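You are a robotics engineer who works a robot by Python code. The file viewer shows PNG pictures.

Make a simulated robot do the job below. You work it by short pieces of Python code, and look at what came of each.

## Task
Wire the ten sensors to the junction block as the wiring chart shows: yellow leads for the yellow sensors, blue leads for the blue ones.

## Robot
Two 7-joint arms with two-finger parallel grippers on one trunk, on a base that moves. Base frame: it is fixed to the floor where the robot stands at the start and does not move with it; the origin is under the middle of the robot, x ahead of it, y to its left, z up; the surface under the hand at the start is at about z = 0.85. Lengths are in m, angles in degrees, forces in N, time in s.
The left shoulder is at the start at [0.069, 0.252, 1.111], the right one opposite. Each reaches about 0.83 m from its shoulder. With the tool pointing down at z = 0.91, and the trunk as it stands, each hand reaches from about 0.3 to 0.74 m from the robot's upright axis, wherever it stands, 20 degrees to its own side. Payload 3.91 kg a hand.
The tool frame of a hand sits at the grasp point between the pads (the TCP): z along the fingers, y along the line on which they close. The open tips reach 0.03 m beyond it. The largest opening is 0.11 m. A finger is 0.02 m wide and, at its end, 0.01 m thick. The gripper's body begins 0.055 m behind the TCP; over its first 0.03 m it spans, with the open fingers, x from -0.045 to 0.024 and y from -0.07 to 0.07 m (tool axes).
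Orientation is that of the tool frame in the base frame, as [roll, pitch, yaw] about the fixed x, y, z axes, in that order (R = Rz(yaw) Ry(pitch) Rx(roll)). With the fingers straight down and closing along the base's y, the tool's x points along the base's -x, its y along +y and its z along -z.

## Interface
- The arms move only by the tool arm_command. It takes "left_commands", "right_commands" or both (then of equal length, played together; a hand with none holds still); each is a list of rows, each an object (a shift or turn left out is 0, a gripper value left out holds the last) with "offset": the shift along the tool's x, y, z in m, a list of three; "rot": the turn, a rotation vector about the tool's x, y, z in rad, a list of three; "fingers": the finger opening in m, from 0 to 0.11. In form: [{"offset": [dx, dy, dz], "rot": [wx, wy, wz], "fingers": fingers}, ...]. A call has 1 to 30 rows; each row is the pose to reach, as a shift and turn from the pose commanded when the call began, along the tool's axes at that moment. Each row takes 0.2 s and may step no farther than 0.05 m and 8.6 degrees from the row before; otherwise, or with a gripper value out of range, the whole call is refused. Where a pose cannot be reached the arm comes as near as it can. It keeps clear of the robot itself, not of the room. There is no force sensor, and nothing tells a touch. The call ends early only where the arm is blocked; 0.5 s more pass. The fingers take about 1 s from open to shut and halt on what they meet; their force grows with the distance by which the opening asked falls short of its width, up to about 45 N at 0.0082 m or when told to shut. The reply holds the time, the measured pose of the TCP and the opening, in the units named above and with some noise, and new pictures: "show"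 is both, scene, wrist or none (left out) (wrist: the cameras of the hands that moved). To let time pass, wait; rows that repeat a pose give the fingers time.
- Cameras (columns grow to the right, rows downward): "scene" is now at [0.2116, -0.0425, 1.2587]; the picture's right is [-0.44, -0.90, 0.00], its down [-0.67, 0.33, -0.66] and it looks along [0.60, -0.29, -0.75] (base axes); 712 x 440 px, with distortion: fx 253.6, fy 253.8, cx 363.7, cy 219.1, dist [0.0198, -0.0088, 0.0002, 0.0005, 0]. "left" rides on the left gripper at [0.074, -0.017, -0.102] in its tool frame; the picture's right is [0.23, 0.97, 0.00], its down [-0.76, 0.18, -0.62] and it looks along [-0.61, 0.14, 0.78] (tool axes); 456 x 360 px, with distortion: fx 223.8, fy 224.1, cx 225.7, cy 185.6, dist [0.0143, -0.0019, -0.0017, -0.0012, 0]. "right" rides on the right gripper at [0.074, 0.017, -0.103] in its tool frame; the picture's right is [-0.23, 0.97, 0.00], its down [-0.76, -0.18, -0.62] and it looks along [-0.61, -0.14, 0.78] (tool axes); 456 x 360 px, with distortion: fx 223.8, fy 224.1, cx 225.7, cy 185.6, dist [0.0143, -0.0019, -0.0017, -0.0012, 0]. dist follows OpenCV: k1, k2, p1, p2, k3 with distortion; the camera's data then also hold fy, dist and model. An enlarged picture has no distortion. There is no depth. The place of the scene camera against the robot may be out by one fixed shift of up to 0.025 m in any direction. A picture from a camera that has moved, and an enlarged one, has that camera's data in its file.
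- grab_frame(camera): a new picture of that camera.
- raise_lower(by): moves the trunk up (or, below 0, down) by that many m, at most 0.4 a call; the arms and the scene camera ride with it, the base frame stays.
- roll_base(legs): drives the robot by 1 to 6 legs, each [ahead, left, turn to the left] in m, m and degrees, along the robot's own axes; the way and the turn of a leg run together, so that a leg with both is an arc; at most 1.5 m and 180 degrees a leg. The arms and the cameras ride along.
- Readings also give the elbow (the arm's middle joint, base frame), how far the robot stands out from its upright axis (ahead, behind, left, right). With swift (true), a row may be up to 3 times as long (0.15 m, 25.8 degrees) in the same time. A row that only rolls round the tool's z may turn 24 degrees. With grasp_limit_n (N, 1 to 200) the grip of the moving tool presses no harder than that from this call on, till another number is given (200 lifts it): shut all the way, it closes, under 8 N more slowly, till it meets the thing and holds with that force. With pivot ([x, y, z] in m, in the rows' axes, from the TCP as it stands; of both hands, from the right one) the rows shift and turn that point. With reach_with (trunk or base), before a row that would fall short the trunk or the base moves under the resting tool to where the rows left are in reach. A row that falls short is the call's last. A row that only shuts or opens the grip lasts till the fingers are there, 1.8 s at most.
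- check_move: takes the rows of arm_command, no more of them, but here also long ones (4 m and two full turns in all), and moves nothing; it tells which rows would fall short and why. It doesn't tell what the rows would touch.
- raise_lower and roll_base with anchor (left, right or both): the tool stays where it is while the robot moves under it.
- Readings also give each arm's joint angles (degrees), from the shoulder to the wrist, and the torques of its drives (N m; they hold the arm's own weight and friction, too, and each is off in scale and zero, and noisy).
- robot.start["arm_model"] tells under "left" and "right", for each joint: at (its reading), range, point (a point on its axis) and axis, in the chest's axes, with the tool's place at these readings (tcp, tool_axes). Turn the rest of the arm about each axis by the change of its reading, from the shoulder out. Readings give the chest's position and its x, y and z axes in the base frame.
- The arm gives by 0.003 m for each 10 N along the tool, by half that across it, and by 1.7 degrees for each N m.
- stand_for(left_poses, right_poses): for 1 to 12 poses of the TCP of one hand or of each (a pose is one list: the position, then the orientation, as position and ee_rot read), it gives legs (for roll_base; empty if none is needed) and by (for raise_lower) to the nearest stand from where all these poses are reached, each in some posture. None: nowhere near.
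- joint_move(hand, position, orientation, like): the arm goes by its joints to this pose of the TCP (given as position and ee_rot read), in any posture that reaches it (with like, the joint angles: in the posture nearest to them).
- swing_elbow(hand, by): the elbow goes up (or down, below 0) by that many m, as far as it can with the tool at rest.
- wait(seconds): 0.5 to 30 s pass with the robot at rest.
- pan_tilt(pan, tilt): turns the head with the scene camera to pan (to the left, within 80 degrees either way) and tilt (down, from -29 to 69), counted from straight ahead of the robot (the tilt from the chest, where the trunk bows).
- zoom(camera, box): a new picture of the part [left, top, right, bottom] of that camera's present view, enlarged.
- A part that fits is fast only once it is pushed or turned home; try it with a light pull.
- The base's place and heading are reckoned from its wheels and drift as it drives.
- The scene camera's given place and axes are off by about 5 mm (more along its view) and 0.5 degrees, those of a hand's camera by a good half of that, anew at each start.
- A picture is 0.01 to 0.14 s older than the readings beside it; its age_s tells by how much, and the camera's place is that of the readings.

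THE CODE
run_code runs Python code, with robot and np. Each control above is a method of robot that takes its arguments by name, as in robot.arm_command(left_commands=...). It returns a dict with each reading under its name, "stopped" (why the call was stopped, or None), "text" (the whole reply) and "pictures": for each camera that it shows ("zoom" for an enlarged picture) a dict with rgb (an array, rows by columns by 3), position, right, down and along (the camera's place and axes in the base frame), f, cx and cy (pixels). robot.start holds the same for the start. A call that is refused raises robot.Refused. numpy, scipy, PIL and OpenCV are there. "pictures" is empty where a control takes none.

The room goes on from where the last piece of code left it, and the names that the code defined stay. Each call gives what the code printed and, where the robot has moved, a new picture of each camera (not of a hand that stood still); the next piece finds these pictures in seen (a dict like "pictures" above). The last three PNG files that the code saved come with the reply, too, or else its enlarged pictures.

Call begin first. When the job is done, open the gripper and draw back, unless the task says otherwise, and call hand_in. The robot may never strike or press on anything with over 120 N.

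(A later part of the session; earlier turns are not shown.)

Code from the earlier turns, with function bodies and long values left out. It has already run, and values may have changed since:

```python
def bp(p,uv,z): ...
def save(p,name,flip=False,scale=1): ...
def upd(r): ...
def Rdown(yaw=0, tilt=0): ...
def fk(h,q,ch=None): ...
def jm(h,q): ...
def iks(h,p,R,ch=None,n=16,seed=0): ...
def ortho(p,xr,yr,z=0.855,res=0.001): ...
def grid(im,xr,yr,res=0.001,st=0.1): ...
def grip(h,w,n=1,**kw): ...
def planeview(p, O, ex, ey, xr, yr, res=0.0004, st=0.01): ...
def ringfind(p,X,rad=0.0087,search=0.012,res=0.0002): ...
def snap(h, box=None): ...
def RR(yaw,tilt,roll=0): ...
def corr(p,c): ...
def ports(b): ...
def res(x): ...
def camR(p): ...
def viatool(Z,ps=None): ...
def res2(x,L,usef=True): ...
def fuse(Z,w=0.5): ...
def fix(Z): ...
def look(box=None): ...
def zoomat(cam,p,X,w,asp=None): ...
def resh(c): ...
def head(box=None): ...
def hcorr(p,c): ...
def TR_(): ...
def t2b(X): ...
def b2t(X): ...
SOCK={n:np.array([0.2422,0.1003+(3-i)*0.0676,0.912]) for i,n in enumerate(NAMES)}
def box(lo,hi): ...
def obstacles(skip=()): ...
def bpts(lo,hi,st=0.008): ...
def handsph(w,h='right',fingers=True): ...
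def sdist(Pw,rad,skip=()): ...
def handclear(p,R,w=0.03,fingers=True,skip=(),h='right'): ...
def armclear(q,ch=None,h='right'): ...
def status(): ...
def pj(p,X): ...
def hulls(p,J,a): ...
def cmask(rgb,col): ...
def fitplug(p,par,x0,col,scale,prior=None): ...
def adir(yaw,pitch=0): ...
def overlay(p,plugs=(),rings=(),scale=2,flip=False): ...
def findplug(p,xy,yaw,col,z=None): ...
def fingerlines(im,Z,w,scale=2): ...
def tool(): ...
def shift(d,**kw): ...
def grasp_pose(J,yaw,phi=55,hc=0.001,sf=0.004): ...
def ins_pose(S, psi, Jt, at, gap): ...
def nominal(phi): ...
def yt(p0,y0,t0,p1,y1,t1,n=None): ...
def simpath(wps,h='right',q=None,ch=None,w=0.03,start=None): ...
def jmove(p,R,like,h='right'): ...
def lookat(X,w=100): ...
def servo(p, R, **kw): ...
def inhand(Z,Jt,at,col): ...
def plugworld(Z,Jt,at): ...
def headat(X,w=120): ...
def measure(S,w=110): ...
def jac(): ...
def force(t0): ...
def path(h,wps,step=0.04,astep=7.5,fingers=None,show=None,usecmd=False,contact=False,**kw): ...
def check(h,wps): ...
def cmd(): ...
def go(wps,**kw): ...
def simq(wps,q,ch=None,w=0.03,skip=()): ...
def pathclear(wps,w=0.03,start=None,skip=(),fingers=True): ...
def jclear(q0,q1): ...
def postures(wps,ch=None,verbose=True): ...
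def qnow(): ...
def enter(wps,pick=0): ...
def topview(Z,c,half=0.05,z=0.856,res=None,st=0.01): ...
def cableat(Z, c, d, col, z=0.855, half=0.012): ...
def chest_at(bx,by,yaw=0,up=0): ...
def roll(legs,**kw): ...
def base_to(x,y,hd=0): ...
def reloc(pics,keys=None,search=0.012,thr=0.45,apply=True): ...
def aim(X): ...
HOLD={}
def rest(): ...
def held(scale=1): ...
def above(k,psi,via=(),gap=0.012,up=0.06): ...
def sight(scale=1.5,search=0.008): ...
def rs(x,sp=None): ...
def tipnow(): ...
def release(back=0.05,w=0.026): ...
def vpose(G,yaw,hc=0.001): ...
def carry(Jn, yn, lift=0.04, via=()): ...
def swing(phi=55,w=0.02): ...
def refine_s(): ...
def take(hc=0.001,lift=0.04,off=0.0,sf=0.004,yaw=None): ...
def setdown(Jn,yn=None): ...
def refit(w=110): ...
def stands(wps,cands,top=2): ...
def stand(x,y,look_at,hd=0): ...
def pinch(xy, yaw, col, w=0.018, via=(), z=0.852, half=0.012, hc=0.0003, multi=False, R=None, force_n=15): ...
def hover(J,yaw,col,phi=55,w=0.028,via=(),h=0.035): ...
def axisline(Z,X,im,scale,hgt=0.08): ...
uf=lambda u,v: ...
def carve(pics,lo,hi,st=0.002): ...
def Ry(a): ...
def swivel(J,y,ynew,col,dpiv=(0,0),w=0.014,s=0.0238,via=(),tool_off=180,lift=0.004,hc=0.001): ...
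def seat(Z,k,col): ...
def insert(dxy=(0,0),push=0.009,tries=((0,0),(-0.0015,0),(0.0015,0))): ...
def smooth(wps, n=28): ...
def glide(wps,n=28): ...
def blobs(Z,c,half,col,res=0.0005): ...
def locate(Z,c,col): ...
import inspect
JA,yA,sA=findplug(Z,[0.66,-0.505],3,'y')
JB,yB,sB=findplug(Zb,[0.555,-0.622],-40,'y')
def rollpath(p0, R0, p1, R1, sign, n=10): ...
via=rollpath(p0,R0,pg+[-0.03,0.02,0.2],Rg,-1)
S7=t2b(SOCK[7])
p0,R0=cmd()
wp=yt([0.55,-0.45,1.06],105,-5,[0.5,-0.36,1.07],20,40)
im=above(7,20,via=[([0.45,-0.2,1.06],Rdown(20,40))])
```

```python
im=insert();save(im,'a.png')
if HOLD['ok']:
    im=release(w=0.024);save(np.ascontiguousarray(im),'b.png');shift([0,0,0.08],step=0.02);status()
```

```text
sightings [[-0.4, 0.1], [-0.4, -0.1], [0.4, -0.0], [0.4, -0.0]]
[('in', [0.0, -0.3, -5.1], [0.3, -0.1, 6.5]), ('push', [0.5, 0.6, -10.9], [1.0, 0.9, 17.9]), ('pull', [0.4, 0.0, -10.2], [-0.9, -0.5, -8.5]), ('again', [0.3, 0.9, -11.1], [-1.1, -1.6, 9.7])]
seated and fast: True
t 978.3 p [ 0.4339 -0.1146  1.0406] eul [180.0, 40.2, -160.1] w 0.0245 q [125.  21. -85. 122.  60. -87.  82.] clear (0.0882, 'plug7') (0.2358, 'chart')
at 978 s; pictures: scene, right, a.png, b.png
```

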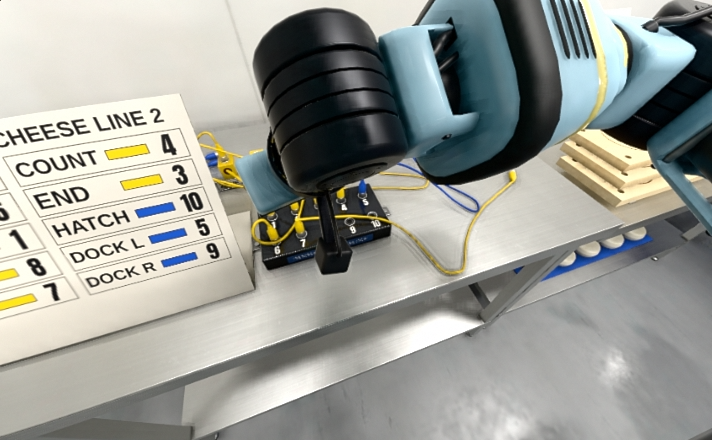

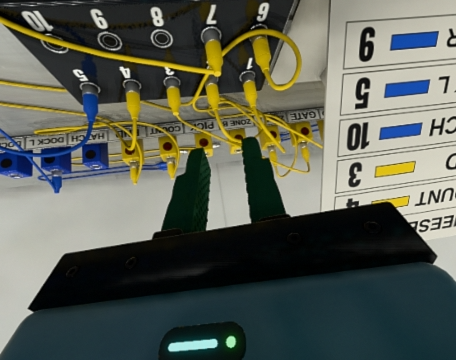

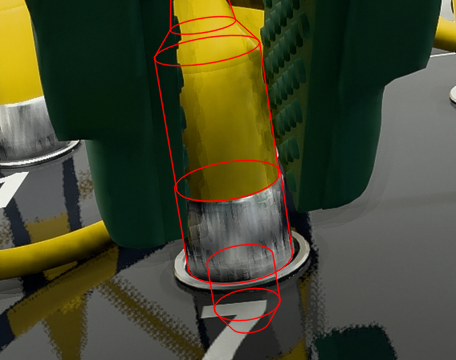

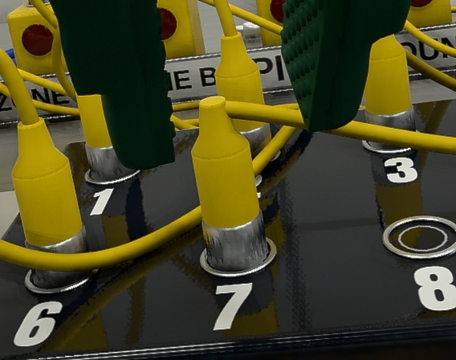

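```python
go([([0.45,-0.16,1.12],Rdown(20,40))])
stand(0.0,-0.19,[0.55,-0.45,0.87]);status()
Zb=headat([0.555,-0.63,0.857],130);JB,yB,sB=findplug(Zb,JB[:2],yB,'y');print(JB,yB,sB)
save(overlay(Zb,[(JB,adir(yB))],scale=1),'a.png')
pg,Rg=grasp_pose(JB,yB,50)
stands([(pg+[0,0,0.09],Rg),(pg,Rg)],[(0.0,-0.19),(-0.04,-0.25),(0.05,-0.3)])
```

```text
base [0.0061, -0.1917, 0.6] [0.521, 0.294, 0.544, 0.455]
reloc ['ZONE B', 'PICK', 'DOCK R', 8, 9, 10] shift [-0.3 -0.7] turn -0.01 rms 0.31
t 982.4 p [ 0.4907 -0.2303  1.1215] eul [-179.9, 40.2, -160.2] w 0.0245 q [131.  29. -78. 119.  71. -88.  72.] clear (0.1678, 'plug5') (0.2686, 'table')
[ 0.6189 -0.7372  0.8575] -49.186538957336786 -0.0
(0.0, -0.19) [([115, 67, -89, 97, 38, -80, -95], [106, 65, -92, 94, 32, -73, -87], 0.0, [58, 80, 55, 48, 128, 37, 80], 0.0946, 40), ([122, 67, -98, 97, -140, 79, 87], [113, 64, -102, 94, -146, 71, 96], 0.0, [51, 81, 45, 48, 18, 39, 76], 0.0985, 11)]
(-0.04, -0.25) [([117, 56, -92, 91, 39, -84, -91], [108, 54, -94, 88, 33, -77, -84], 0.0, [55, 77, 53, 53, 127, 33, 83], 0.0859, 40), ([125, 55, -103, 91, -137, 81, 93], [117, 53, -107, 88, -143, 74, 101], 0.0, [47, 76, 40, 53, 21, 36, 71], 0.0927, 13)]
(0.05, -0.3) [([122, 63, -98, 115, 40, -96, -78], [112, 60, -102, 112, 32, -90, -71], 0.0, [51, 83, 45, 29, 127, 21, 96], 0.0643, 31), ([128, 62, -105, 115, -138, 94, 104], [118, 60, -110, 112, -146, 88, 112], 0.0, [45, 83, 37, 29, 18, 23, 60], 0.0696, 11)]
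at 982 s; pictures: scene, right, left, a.png
```

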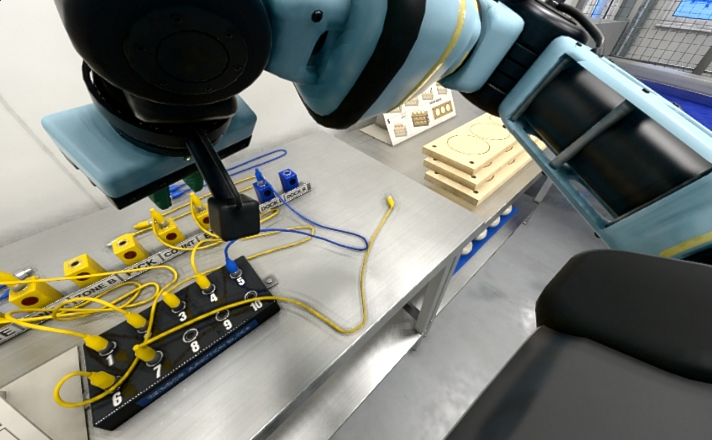

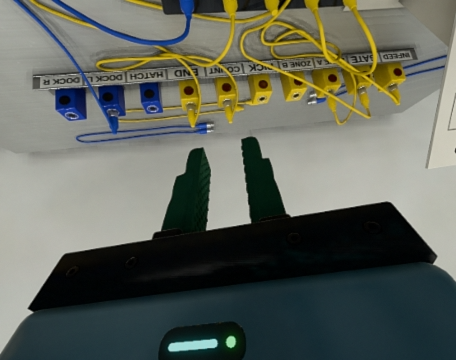

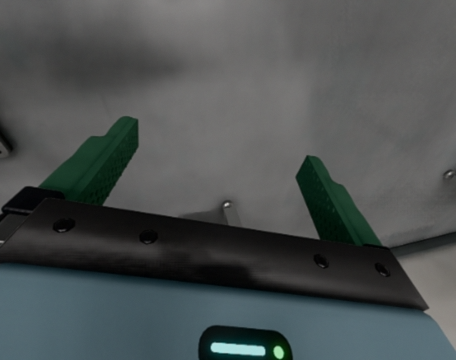

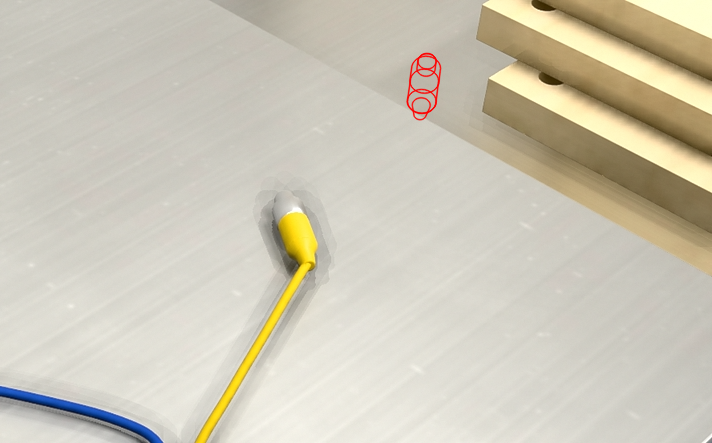

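```python
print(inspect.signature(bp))
c=bp(Zb,(293,222),0.8575);print(c)
JB,yB,sB=findplug(Zb,c[:2],-28,'y');print(JB,yB,sB)
save(overlay(Zb,[(JB,adir(yB))],scale=1),'b.png')
assert sB>0.5
pg,Rg=grasp_pose(JB,yB,50);p0,R0=cmd()
w1=yt(p0,20,40,[0.54,-0.42,1.1],90,0);w2=yt([0.54,-0.42,1.1],90,0,pg+[0,0,0.16],yB+180,-50)
print(simq(w1+w2,qnow()),pathclear(w1+w2,0.026))
go(w1)
im=hover(JB,yB,'y',phi=50,w=0.026,via=w2);save(im,'a.png');status()
```

```text
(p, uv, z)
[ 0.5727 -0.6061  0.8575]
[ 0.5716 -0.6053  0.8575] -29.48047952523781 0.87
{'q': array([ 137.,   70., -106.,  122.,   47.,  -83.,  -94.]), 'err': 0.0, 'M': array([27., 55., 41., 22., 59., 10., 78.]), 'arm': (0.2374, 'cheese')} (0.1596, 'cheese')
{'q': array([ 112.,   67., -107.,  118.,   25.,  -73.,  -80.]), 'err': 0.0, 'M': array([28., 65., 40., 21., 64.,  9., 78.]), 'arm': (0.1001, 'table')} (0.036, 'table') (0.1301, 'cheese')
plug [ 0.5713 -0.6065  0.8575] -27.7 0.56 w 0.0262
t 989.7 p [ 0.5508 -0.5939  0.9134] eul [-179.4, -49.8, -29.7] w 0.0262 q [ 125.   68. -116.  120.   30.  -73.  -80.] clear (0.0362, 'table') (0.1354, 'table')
at 990 s; pictures: scene, right, b.png, a.png
```

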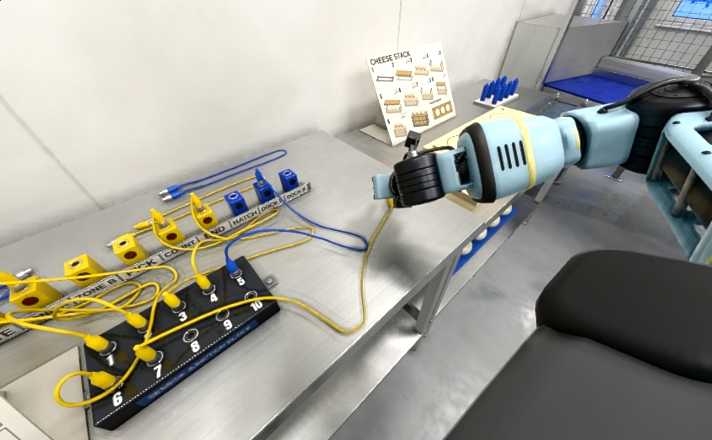

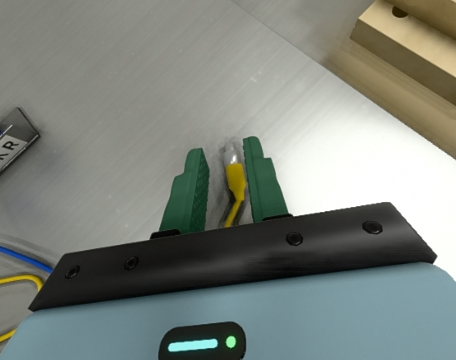

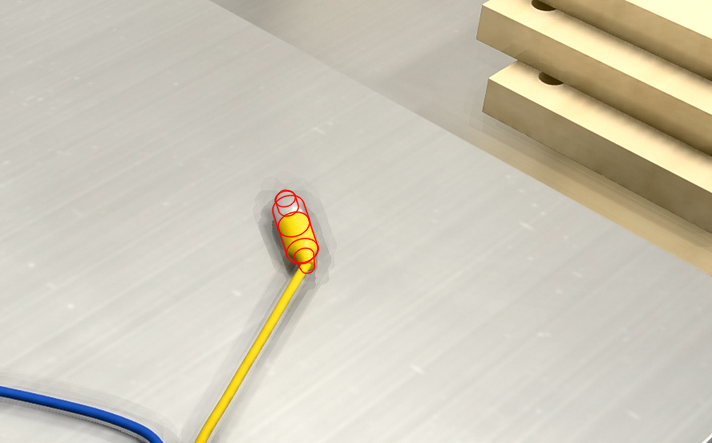

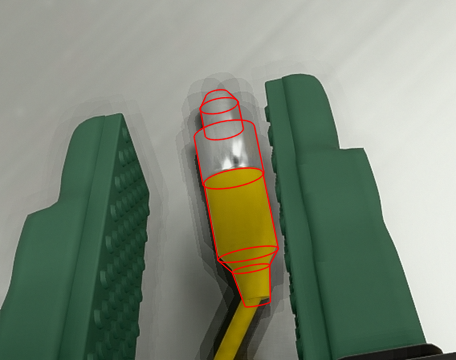

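```python
im=take();save(im,'a.png');status()
S=t2b(SOCK['PICK']);print(S)
for psi in (20,40,60,80):
    pi,Ri=ins_pose(S,psi,HOLD['Jt'],HOLD['at'],-0.0106)
    print(psi,pi,handclear(pi,Ri,0.024,skip=('PICK',)))
    stands([(pi+[0,0,0.09],Ri),(pi,Ri)],[(0.12,-0.1),(0.15,-0.1),(0.12,-0.19)],top=1)
```

```text
pre-grip [ 1.4  0.1 32.7] [0.646 0.01  0.764] 0.55 dz -0.4
width 0.0129
ds -0.4 finger corner at s 3.9
t 992.8 p [ 0.5491 -0.5937  0.9163] eul [179.7, -49.8, -27.2] w 0.0133 q [ 125.   69. -114.  121.   30.  -72.  -83.] clear (0.0392, 'table') (0.1401, 'table')
[ 0.725  -0.0862  0.913 ]
20 [ 0.7062 -0.0931  0.9498] (0.0276, 'COUNT')
(0.12, -0.1) [([122, 19, -82, 99, 59, -79, 62], [114, 19, -87, 100, 50, -73, 66], 0.0, [51, 42, 60, 44, 108, 38, 106], 0.0933, 40)]
(0.15, -0.1) [([123, 20, -82, 105, 60, -81, 67], [115, 20, -89, 107, 49, -75, 71], 0.0, [49, 43, 58, 37, 108, 36, 101], 0.0933, 40)]
(0.12, -0.19) [([123, 3, -83, 86, 58, -79, 63], [115, 4, -89, 87, 50, -73, 68], 0.0, [49, 27, 58, 57, 109, 38, 104], 0.0933, 37)]
40 [ 0.7097 -0.0991  0.9498] (0.0196, 'plugCOUNT')
(0.12, -0.1) [([120, 24, -79, 98, 69, -68, 37], [111, 25, -83, 99, 60, -62, 39], 0.0, [53, 47, 64, 45, 98, 49, 133], 0.1014, 40)]
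(0.15, -0.1) [([120, 26, -79, 105, 68, -70, 42], [111, 26, -84, 106, 57, -64, 44], 0.0, [53, 49, 63, 38, 100, 47, 128], 0.1034, 40)]
(0.12, -0.19) [([121, 9, -80, 87, 66, -69, 40], [113, 10, -85, 88, 57, -62, 43], 0.0, [52, 33, 62, 56, 101, 49, 129], 0.1046, 40)]
60 [ 0.715  -0.1036  0.9498] (0.0118, 'plugCOUNT')
(0.12, -0.1) [([118, 26, -77, 91, 86, -63, 6], [110, 27, -81, 92, 78, -56, 6], 0.0, [55, 49, 66, 51, 81, 55, 166], 0.1087, 40)]
(0.15, -0.1) [([118, 28, -77, 99, 84, -63, 12], [110, 29, -81, 100, 75, -56, 12], 0.0, [54, 52, 66, 44, 83, 54, 160], 0.1087, 40)]
(0.12, -0.19) [([119, 12, -78, 81, 82, -62, 11], [111, 13, -82, 83, 75, -55, 11], 0.0, [53, 35, 65, 61, 85, 55, 161], 0.1087, 40)]
80 [ 0.7216 -0.106   0.9498] (0.0148, 'plugCOUNT')
(0.12, -0.1) [([116, 23, -73, 79, 101, -69, -26], [107, 24, -75, 81, 96, -62, -29], 0.0, [57, 46, 72, 63, 65, 49, 143], 0.0923, 39)]
(0.15, -0.1) [([116, 26, -73, 88, 100, -67, -20], [107, 27, -76, 89, 94, -60, -23], 0.0, [57, 50, 71, 55, 66, 50, 149], 0.0923, 40)]
(0.12, -0.19) [([117, 9, -74, 70, 97, -67, -22], [109, 10, -77, 71, 93, -60, -24], 0.0, [55, 33, 70, 69, 68, 51, 148], 0.0923, 40)]
at 993 s; pictures: scene, right, a.png
```

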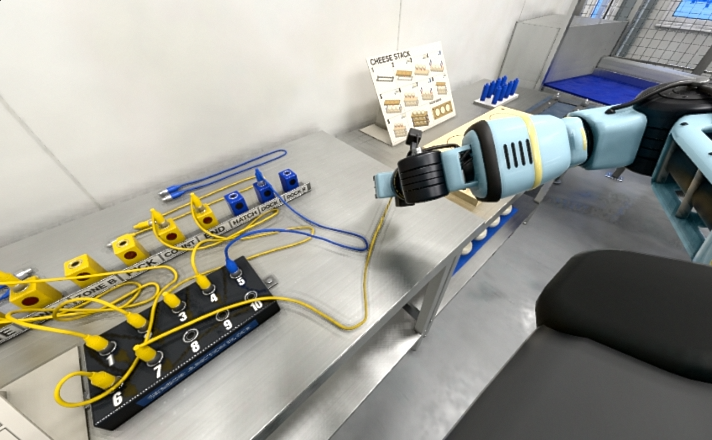

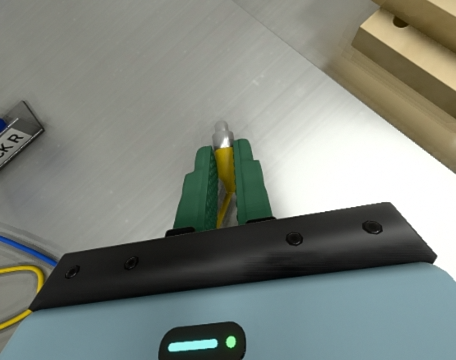

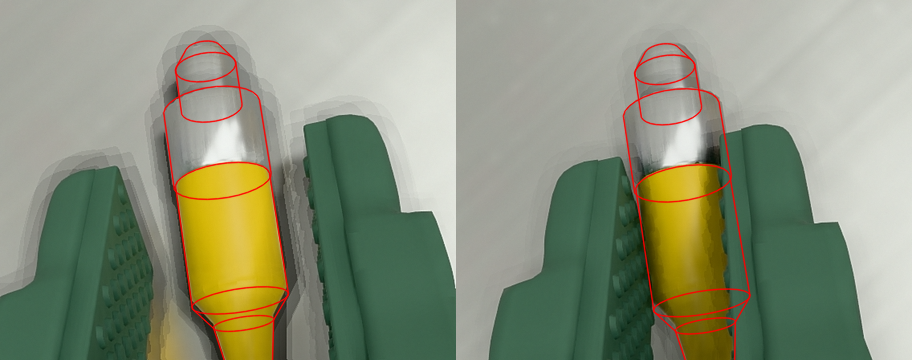

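```python
p0,R0=cmd();y0=HOLD['yaw']+180
go([([0.55,-0.56,1.03],R0)])
wp=yt([0.55,-0.56,1.03],y0,-50,[0.56,-0.48,1.1],80,5)
print(simq(wp,qnow()),pathclear(wp,0.014));go(wp)
wp=yt([0.56,-0.48,1.1],80,5,[0.56,-0.36,1.22],30,55)+yt([0.56,-0.36,1.22],30,55,[0.54,-0.22,1.42],25,80)
print(simq(wp,qnow()),pathclear(wp,0.014));go(wp);rest();status()
aim([0.55,-0.15,1.0]);save(head(),'a.png')
```

```text
{'q': array([140.,  47., -96.,  85., 108., -98., -40.]), 'err': 0.0, 'M': array([29., 69., 43., 23., 56., 11., 84.]), 'arm': (0.2441, 'cheese')} (0.1564, 'table')
{'q': array([146.,  25., -64.,  98.,  58., -74.,  55.]), 'err': 0.0, 'M': array([ 24.,  48.,  58.,  32.,  54.,  18., 117.]), 'arm': (0.2609, 'cheese')} (0.2279, 'plugDOCK L')
t 1002.9 p [ 0.5391 -0.2208  1.4192] eul [179.1, 80.0, -155.7] w 0.0131 q [152.  28. -73.  98.  62. -68.  58.] clear (0.349, 'chart') (0.3162, 'table')
at 1005 s; pictures: scene, right, a.png
```

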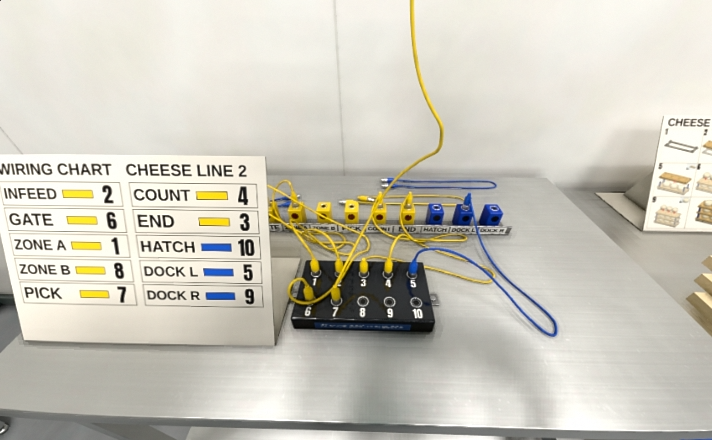

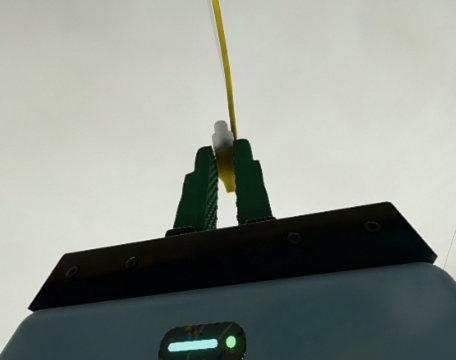

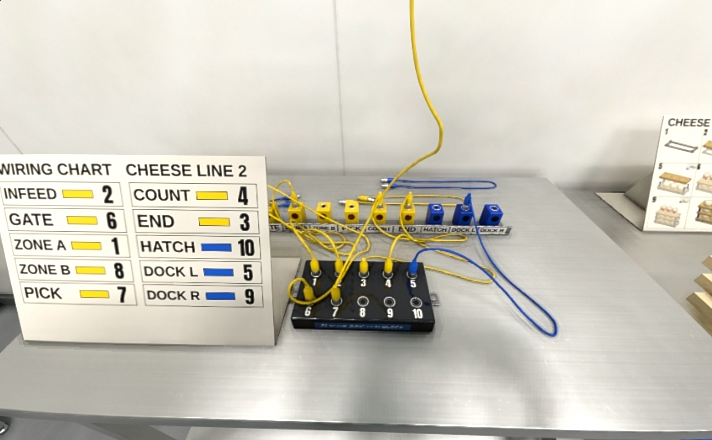

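```python
stand(0.13,-0.12,[0.65,-0.12,0.9]);status()
p0,R0=cmd()
wp=yt(p0,25,80,[0.65,-0.14,1.25],25,55)+yt([0.65,-0.14,1.25],25,55,[0.65,-0.13,1.08],25,40)
glide(wp);rest();status()
save(head(),'a.png')
```

```text
base [0.1269, -0.1209, 0.8] [0.571, 0.295, 0.545, 0.452]
reloc ['ZONE B', 'HATCH', 'DOCK R', 8, 9, 10] shift [-0.2  1.6] turn 0.05 rms 0.44
t 1009.5 p [ 0.6638 -0.149   1.4195] eul [179.2, 80.0, -155.7] w 0.0131 q [152.  28. -73.  98.  62. -68.  58.] clear (0.2896, 'chart') (0.2419, 'table')
{'q': array([126.,  26., -82., 113.,  66., -80.,  65.]), 'err': 0.0, 'M': array([ 20.,  49.,  65.,  31.,  95.,  33., 107.]), 'arm': (0.1677, 'chart')} (0.1005, 'chart')
t 1015.8 p [ 0.6493 -0.1297  1.0791] eul [-179.8, 40.1, -154.8] w 0.0131 q [129.  26. -85. 113.  67. -78.  66.] clear (0.0998, 'chart') (0.1676, 'chart')
at 1016 s; pictures: scene, right, left, a.png
```

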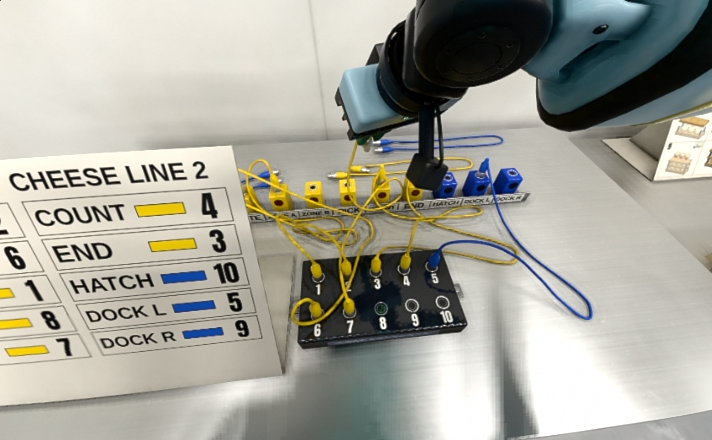

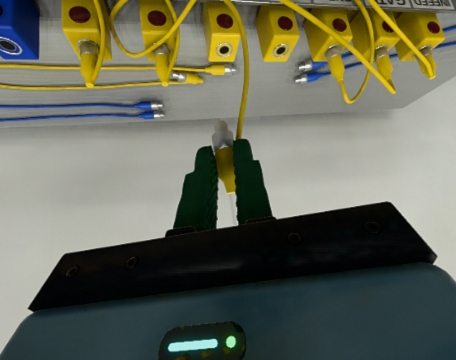

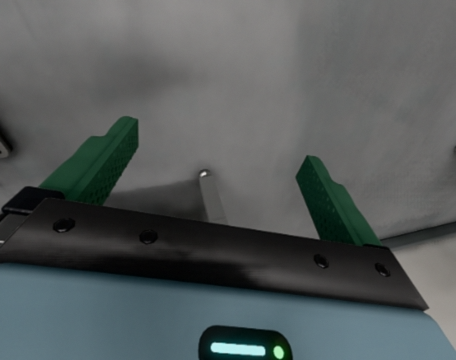

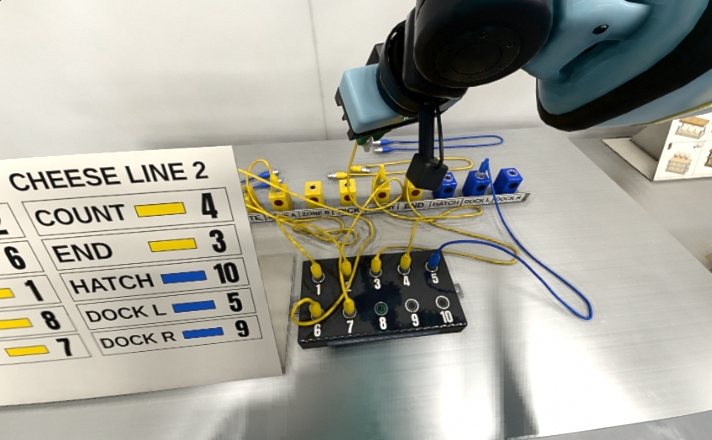

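```python
im=above('PICK',28,via=[([0.655,-0.115,1.02],Rdown(28,40))],up=0.04);save(im,'a.png')
```

```text
{'q': array([114.,  19., -92.,  99.,  51., -65.,  62.]), 'err': 0.0, 'M': array([ 44.,  42.,  55.,  31., 101.,  39., 106.]), 'arm': (0.1014, 'plug5')} (0.0301, 'PICK') (0.0267, 'plugCOUNT')
t 1018.7 p [ 0.7065 -0.0943  0.9728] eul [179.9, 40.3, -152.2] w 0.0131 q [118.  20. -91. 100.  55. -66.  61.] clear (0.0304, 'PICK') (0.1129, 'chart')
ring [ 1.7 -0.8  0. ] 0.77 tip-ring mm [-1.8 -0.2 12.6] tilt [0.  0.1]
at 1019 s; pictures: scene, right, a.png
```

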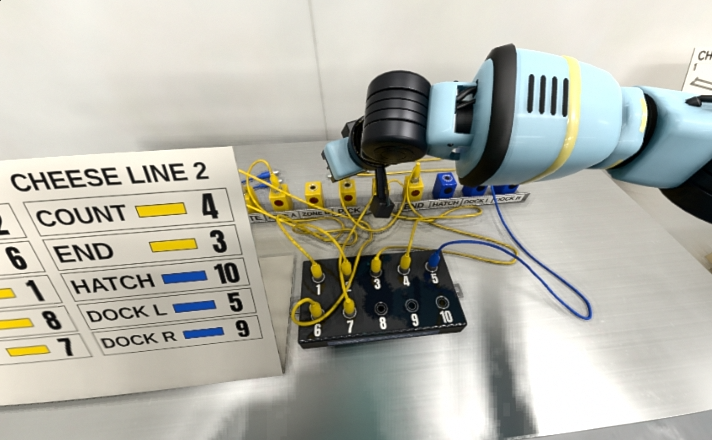

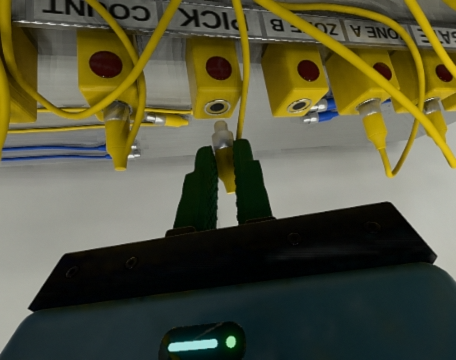

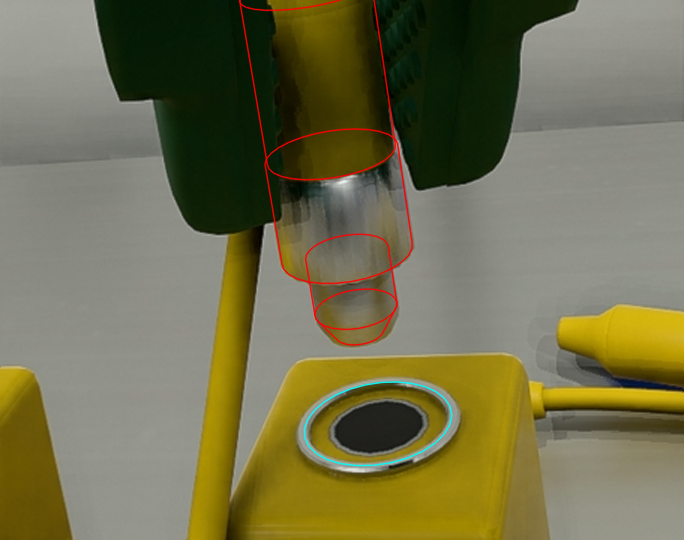

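```python
im=insert();save(im,'a.png')
if HOLD['ok']:
    im=release(w=0.024);save(np.ascontiguousarray(im),'b.png');shift([0,0,0.1],step=0.02);status()
```

```text
sightings [[-0.6, -0.1], [0.8, 0.2], [0.9, 0.2], [-1.1, -0.3]]
[('in', [0.1, 0.7, -5.2], [1.8, 0.7, 6.6]), ('push', [0.4, 0.6, -10.1], [0.7, -1.0, 17.0]), ('pull', [0.7, -0.1, -10.5], [-0.8, -0.4, -5.3]), ('again', [-0.1, 1.0, -9.5], [0.7, 1.4, 10.9])]
seated and fast: True
t 1034.4 p [ 0.6769 -0.1098  1.0873] eul [-179.9, 40.0, -152.0] w 0.0242 q [129.  22. -84. 105.  69. -75.  59.] clear (0.0943, 'chart') (0.1573, 'chart')
at 1034 s; pictures: scene, right, a.png, b.png
```

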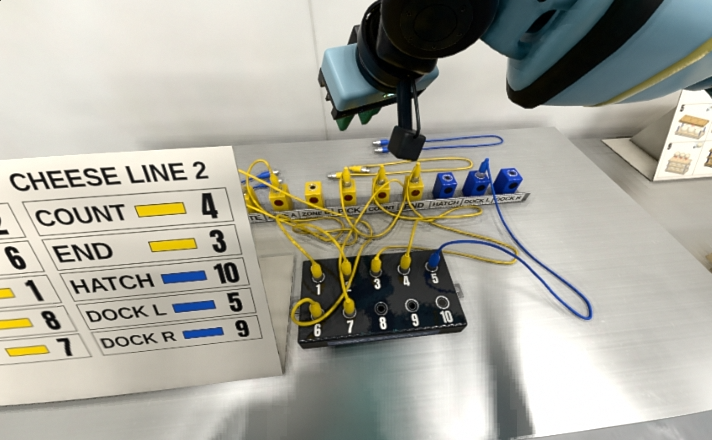

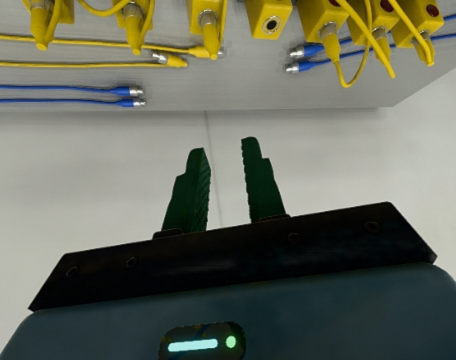

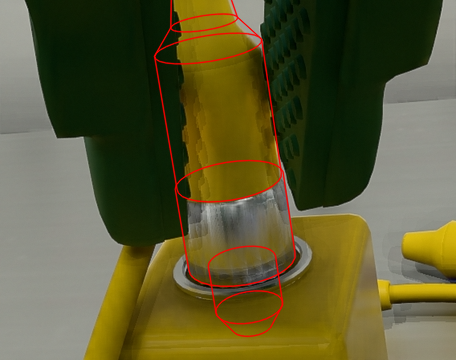

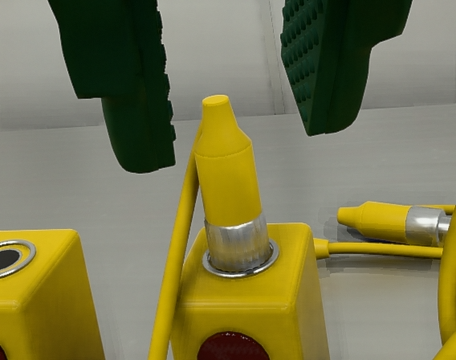

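```python
p0,R0=cmd()
go(yt(p0,28,40,[0.68,-0.25,1.17],0,40))
stand(0.2,-0.14,[0.8,-0.25,0.87]);status()
Z=headat([0.86,-0.28,0.855],330);save(Z,'a.png');save(topview(Z,(0.86,-0.3),0.26,z=0.853,st=0.02),'b.png')
```

```text
base [0.2028, -0.1369, 0.7] [0.577, 0.295, 0.545, 0.484]
reloc ['ZONE B', 'HATCH', 'DOCK R'] shift [0.1 0.4] turn -0.05 rms 0.25
t 1039.0 p [ 0.7514 -0.2715  1.1699] eul [-179.7, 39.9, -179.7] w 0.0242 q [139.  35. -82. 108.  74. -93.  72.] clear (0.1867, 'plugEND') (0.2152, 'table')
at 1039 s; pictures: scene, right, left, a.png, b.png
```

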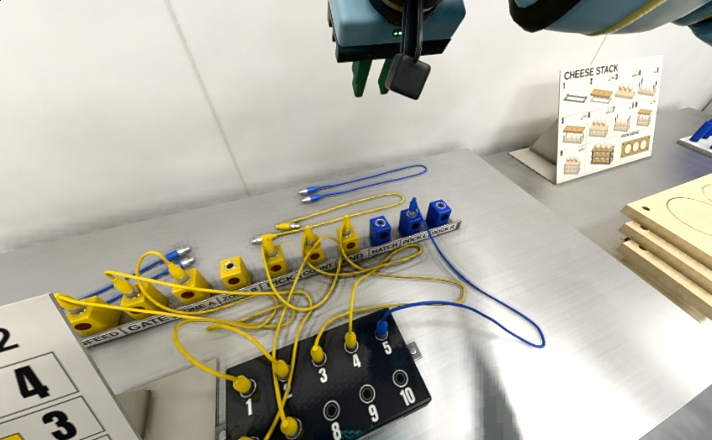

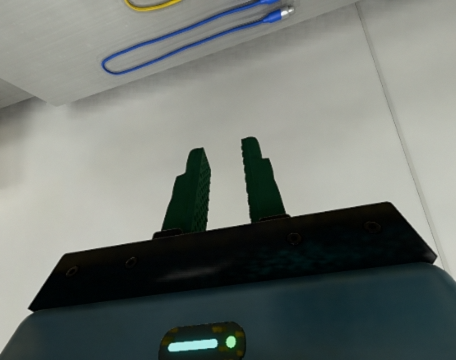

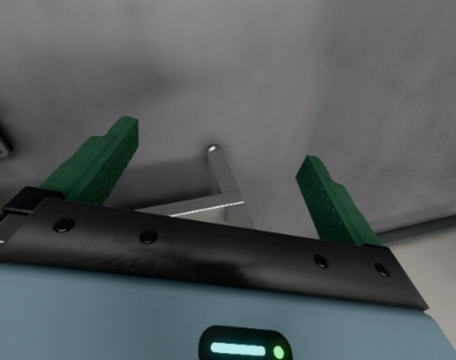

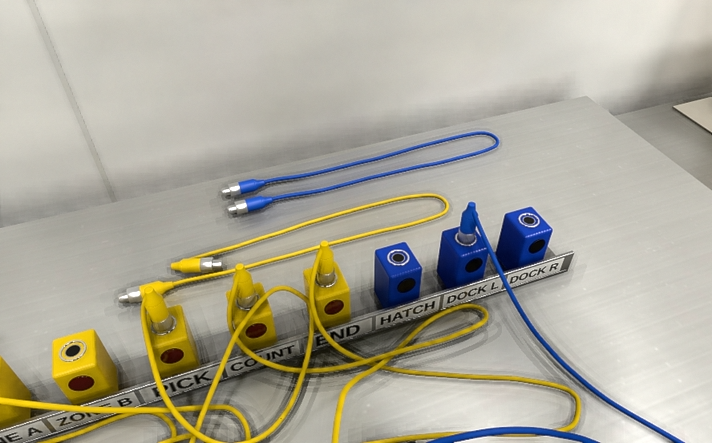

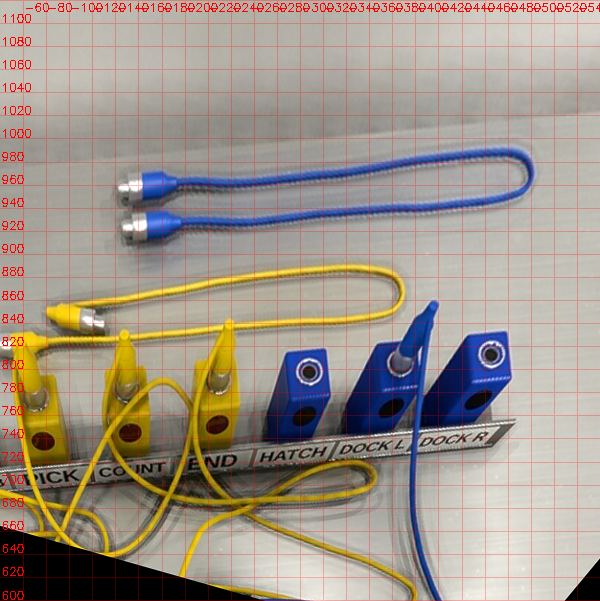

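```python
def ppose(xy,R,w=0.018,z=0.852,hc=0.0003):
    G=np.array([xy[0],xy[1],z-0.002+hc]);low=min((R@np.array([sx*0.01,sy*(w/2+0.008),0]))[2] for sx in(1,-1) for sy in(1,-1))
    return G-0.03*R[:,2]-[0,0,low]
for a in (0,5,10):
  for yaw in (-85,):
    R=Ry(-a)@Rdown(yaw,0);P=ppose((0.887,-0.345),R)
    print(a,yaw,P,handclear(P,R,0.018,skip=('table',)),handclear(P+[0,0,0.04],R,0.05,skip=('table',)))
    stands([(P+[0,0,0.1],R),(P,R)],[(0.2,-0.137),(0.22,-0.05)],top=1)
for t in (0,10,20):
    R=Rdown(0,t);P=ppose((0.865,-0.388),R)
    print('apex',t,P,handclear(P,R,0.018,skip=('table',)))
    stands([(P+[0,0,0.1],R),(P,R)],[(0.2,-0.137)],top=1)
```

```text
0 -85 [ 0.887  -0.345   0.8803] (0.0591, 'DOCK L') (0.0715, 'plugDOCK L')
(0.2, -0.137) [([126, 15, -97, 40, -82, 93, -70], [118, 15, -98, 41, -84, 84, -70], 0.0, [46, 38, 49, 39, 80, 26, 102], 0.0639, 36)]
(0.22, -0.05) [([127, 29, -98, 52, -82, 92, -72], [119, 29, -99, 52, -85, 83, -72], 0.0, [45, 52, 48, 50, 79, 26, 100], 0.065, 36)]
5 -85 [ 0.8844 -0.345   0.8817] (0.051, 'DOCK L') (0.0635, 'plugDOCK L')
(0.2, -0.137) [([126, 20, -95, 51, -86, 89, -64], [118, 21, -97, 52, -89, 79, -63], 0.0, [46, 44, 50, 50, 75, 30, 108], 0.0669, 40)]
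(0.22, -0.05) [([127, 33, -95, 60, -86, 89, -68], [118, 33, -97, 61, -90, 79, -67], 0.0, [46, 56, 50, 59, 74, 30, 105], 0.0658, 40)]
10 -85 [ 0.8818 -0.345   0.8829] (0.0432, 'DOCK L') (0.056, 'plugDOCK L')
(0.2, -0.137) [([126, 24, -93, 60, -90, 85, -59], [117, 25, -95, 61, -94, 76, -58], 0.0, [47, 48, 52, 59, 70, 33, 113], 0.0681, 40)]
(0.22, -0.05) [([126, 37, -92, 68, -91, 85, -64], [117, 37, -95, 68, -95, 76, -63], 0.0, [47, 60, 52, 66, 69, 33, 109], 0.0655, 40)]
apex 0 [ 0.865  -0.388   0.8803] (0.0282, 'plugDOCK L')
(0.2, -0.137) [([126, 25, -94, 53, 96, -93, 28], [117, 26, -96, 54, 93, -84, 28], 0.0, [47, 49, 51, 52, 69, 25, 144], 0.0804, 35)]
apex 10 [ 0.8598 -0.388   0.8816] (0.0079, 'plugDOCK L')
(0.2, -0.137) [([124, 33, -89, 69, 87, -87, 36], [115, 33, -92, 70, 83, -77, 37], 0.0, [49, 56, 55, 68, 78, 31, 135], 0.0846, 40)]
apex 20 [ 0.8547 -0.388   0.8819] (-0.0061, 'plugDOCK L')
(0.2, -0.137) [([121, 39, -85, 82, 77, -82, 43], [112, 39, -89, 82, 71, -72, 46], 0.0, [52, 62, 58, 62, 89, 37, 126], 0.0623, 40)]
at 1039 s; pictures: none, as the robot has not moved
```

```python
p0,R0=cmd()
via=yt(p0,0,40,[0.84,-0.38,1.04],0,8)
Z=pinch((0.865,-0.388),0,'y',via=via,R=Rdown(0,2),force_n=20);save(Z,'a.png');status()
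```

```text
{'q': array([114.,  28., -94.,  58.,  89., -82.,  31.]), 'err': 0.0, 'M': array([ 33.,  51.,  53.,  40.,  71.,  22., 104.]), 'arm': (0.0836, 'plugDOCK L')} (0.0403, 'table') (0.0236, 'plugDOCK L')
[(array([ 0.865 , -0.3888,  0.852 ]), np.float64(4.2))]
width 0.0032
t 1045.4 p [ 0.8634 -0.3878  0.8821] eul [179.8, 2.2, -179.9] w 0.0032 q [112.  28. -88.  57.  86. -84.  30.] clear (0.0017, 'table') (0.0816, 'plugDOCK L')
at 1045 s; pictures: scene, right, a.png
```

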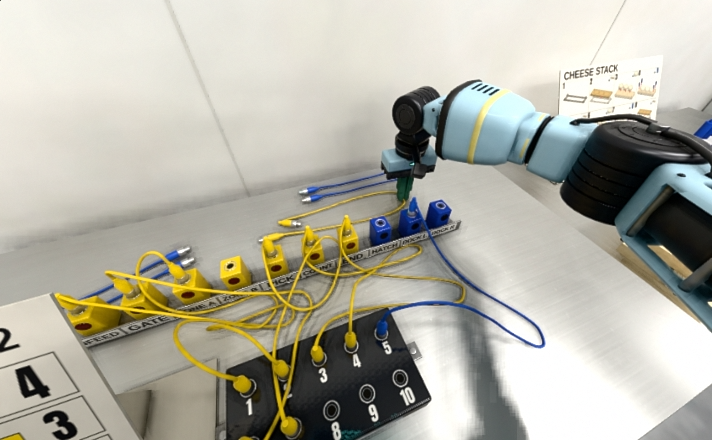

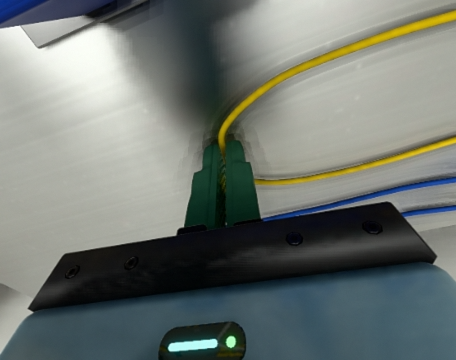

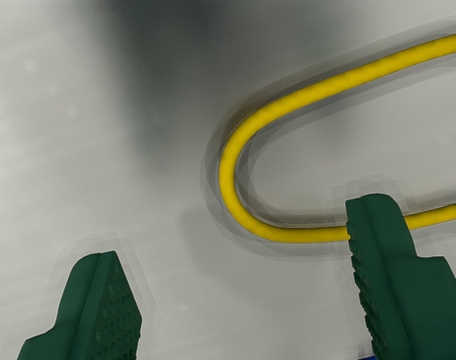

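```python
wp=[([0.862,-0.40,0.95],Rdown(0,8)),([0.86,-0.46,1.08],Rdown(0,22)),([0.86,-0.54,1.2],Ry(-38)@Rdown(10,0)),([0.85,-0.58,1.29],Ry(-48)@Rdown(30,0))]
glide(wp);rest();status()
aim([0.8,-0.45,0.95]);save(head(),'a.png')
```

```text
{'q': array([142.,  53., -74.,  70.,  78., -82., -14.]), 'err': 0.0, 'M': array([ 28.,  54.,  59.,  61.,  79.,  29., 137.]), 'arm': (0.1096, 'plugDOCK L')} (0.018, 'table')
t 1052.3 p [ 0.8504 -0.5801  1.2914] eul [-151.1, 40.0, -139.6] w 0.0035 q [144.  52. -76.  69.  78. -82. -13.] clear (0.1691, 'wall') (0.2147, 'table')
at 1054 s; pictures: scene, right, a.png
```

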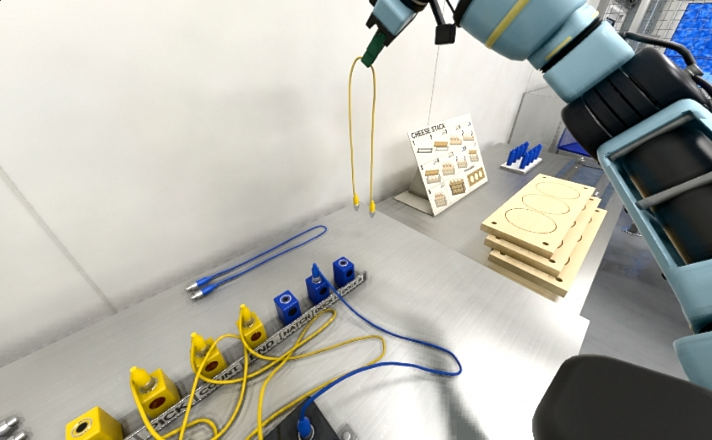

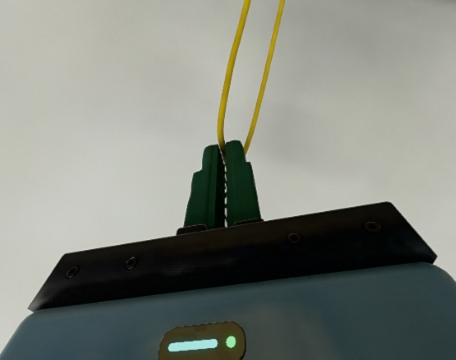

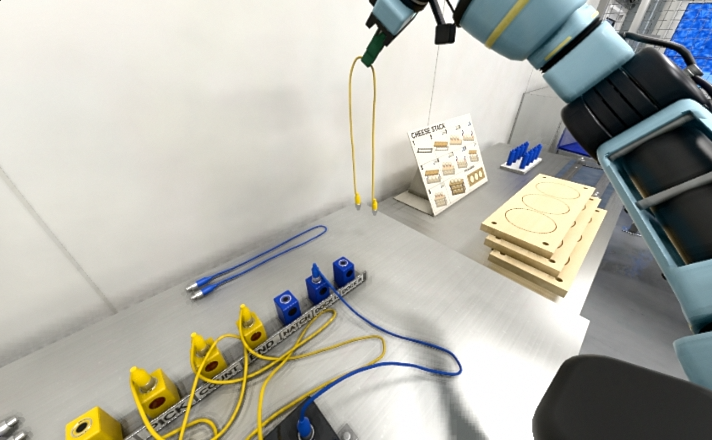

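```python
glide([([0.83,-0.58,1.28],Ry(-45)@Rdown(0,0)),([0.81,-0.575,1.27],Ry(-42)@Rdown(-40,0)),([0.80,-0.57,1.22],Ry(-38)@Rdown(-70,0)),([0.75,-0.565,1.18],Ry(-30)@Rdown(-80,0))]);rest();status()
stand(0.0,-0.15,[0.6,-0.4,0.87]);status()
wp=[([0.47,-0.54,1.1],Ry(-20)@Rdown(-80,0)),([0.42,-0.52,0.98],Ry(-10)@Rdown(-85,0)),([0.40,-0.51,0.888],Ry(-3)@Rdown(-90,0))]
print(check('right',wp+[wp[1]]))
save(head(),'a.png')
```

```text
{'q': array([132.,  66., -70.,  95.,  84., -97., 108.]), 'err': 0.0, 'M': array([27., 76., 72., 49., 80., 18., 64.]), 'arm': (0.1906, 'cheese')} (0.1732, 'wall')
t 1064.4 p [ 0.7497 -0.5646  1.179 ] eul [150.1, 4.9, 98.6] w 0.0035 q [136.  67. -75.  95.  85. -95. 108.] clear (0.2433, 'sign') (0.1973, 'cheese')
base [0.0011, -0.1515, 0.9] [0.572, 0.296, 0.545, 0.615]
reloc ['ZONE B', 'HATCH', 'DOCK R', 8, 9, 10] shift [1.2 0.6] turn 0.18 rms 0.3
t 1068.1 p [ 0.5498 -0.576   1.1791] eul [150.1, 5.1, 98.7] w 0.0035 q [136.  67. -75.  95.  85. -95. 108.] clear (0.2753, 'cheese') (0.2837, 'cheese')
every row is in reach
at 1069 s; pictures: scene, right, left, a.png
```

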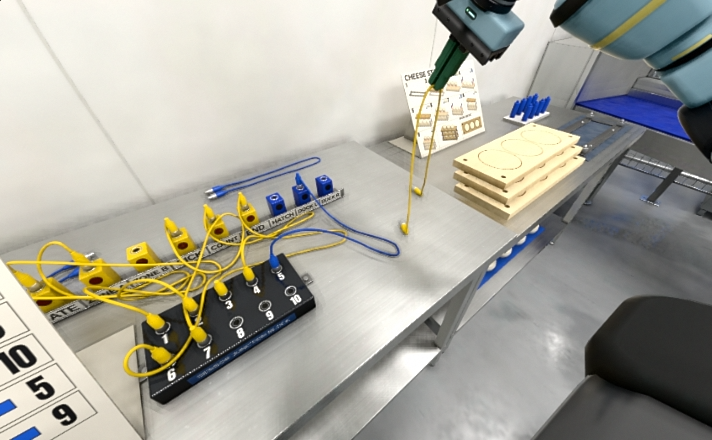

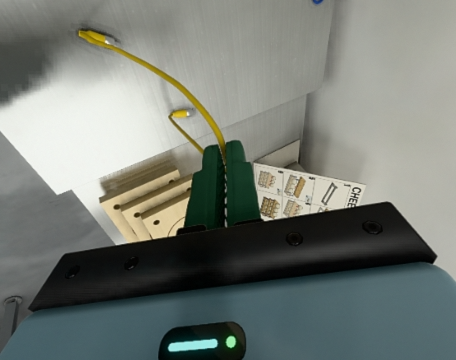

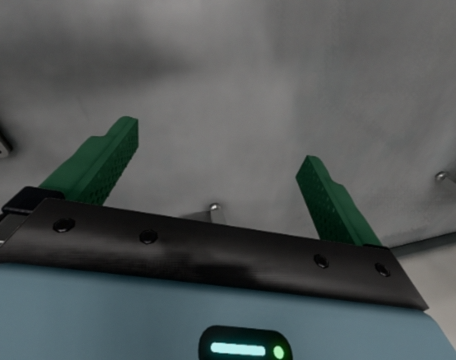

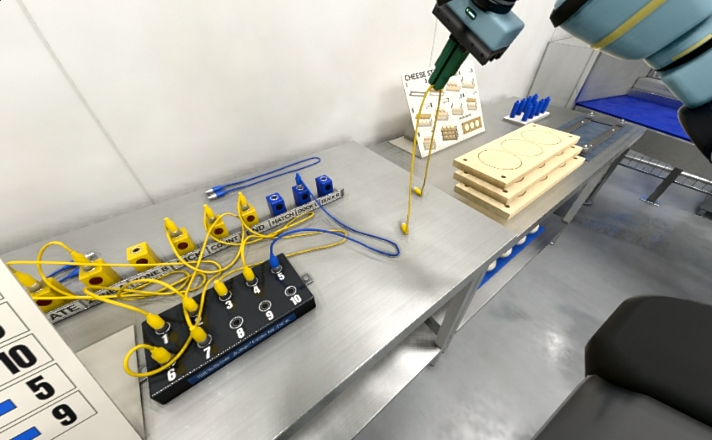

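```python
glide([([0.58,-0.575,1.27],Ry(-40)@Rdown(-80,0)),([0.70,-0.57,1.285],Ry(-52)@Rdown(-80,0))]);rest();upd(robot.wait(seconds=3));status()
save(head(),'a.png')
```

```text
{'q': array([138.,  46., -70.,  62.,  72., -76.,  95.]), 'err': 0.0, 'M': array([28., 69., 73., 52., 80., 20., 65.]), 'arm': (0.2871, 'cheese')} (0.2831, 'sign')
t 1078.5 p [ 0.6996 -0.5695  1.2851] eul [128.7, 7.9, 96.4] w 0.0035 q [138.  46. -71.  62.  73. -76.  95.] clear (0.2837, 'sign') (0.292, 'cheese')
at 1079 s; pictures: scene, right, a.png
```

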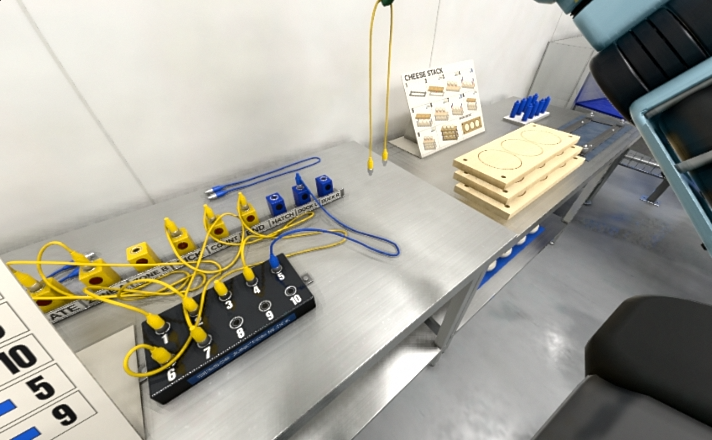

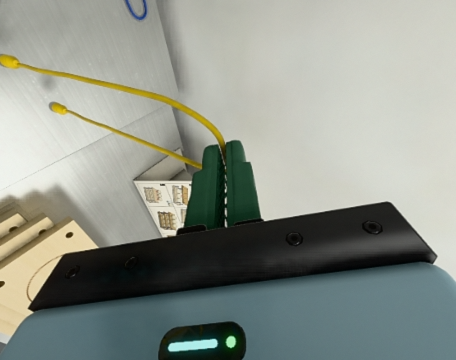

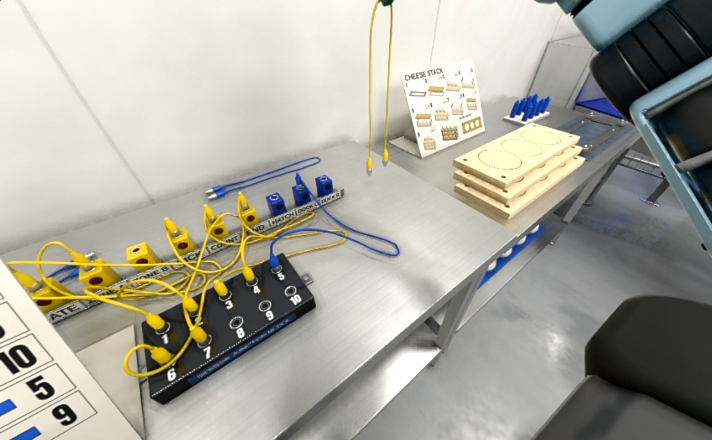

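```python
wp=[([0.69,-0.57,1.245],Ry(-48)@Rdown(-80,0)),([0.64,-0.56,1.21],Ry(-40)@Rdown(-80,0)),([0.56,-0.54,1.17],Ry(-30)@Rdown(-80,0)),([0.47,-0.52,1.09],Ry(-20)@Rdown(-80,0)),([0.42,-0.505,0.98],Ry(-10)@Rdown(-85,0)),([0.405,-0.50,0.888],Ry(-3)@Rdown(-90,0))]
glide(wp);rest();status()
grip('right',0.012,grasp_limit_n=200)
go([([0.405,-0.50,0.92],Ry(-6)@Rdown(-88,0)),([0.42,-0.5,0.98],Ry(-15)@Rdown(-85,0)),([0.46,-0.45,1.1],Ry(-25)@Rdown(-80,0))]);rest()
aim([0.55,-0.5,0.86])
F=head();save(F,'a.png');save(topview(F,(0.55,-0.5),0.22,z=0.856,st=0.02),'b.png')
```

```text
{'q': array([110.,  76., -90., 126.,  81., -83., 141.]), 'err': 0.0, 'M': array([33., 69., 57., 16., 74., 19., 31.]), 'arm': (0.1777, 'table')} (0.0074, 'table')
t 1088.8 p [ 0.4038 -0.499   0.8881] eul [177.0, -0.2, 89.9] w 0.0035 q [108.  76. -88. 126.  81. -83. 141.] clear (0.0075, 'table') (0.1783, 'table')
at 1094 s; pictures: scene, right, a.png, b.png
```

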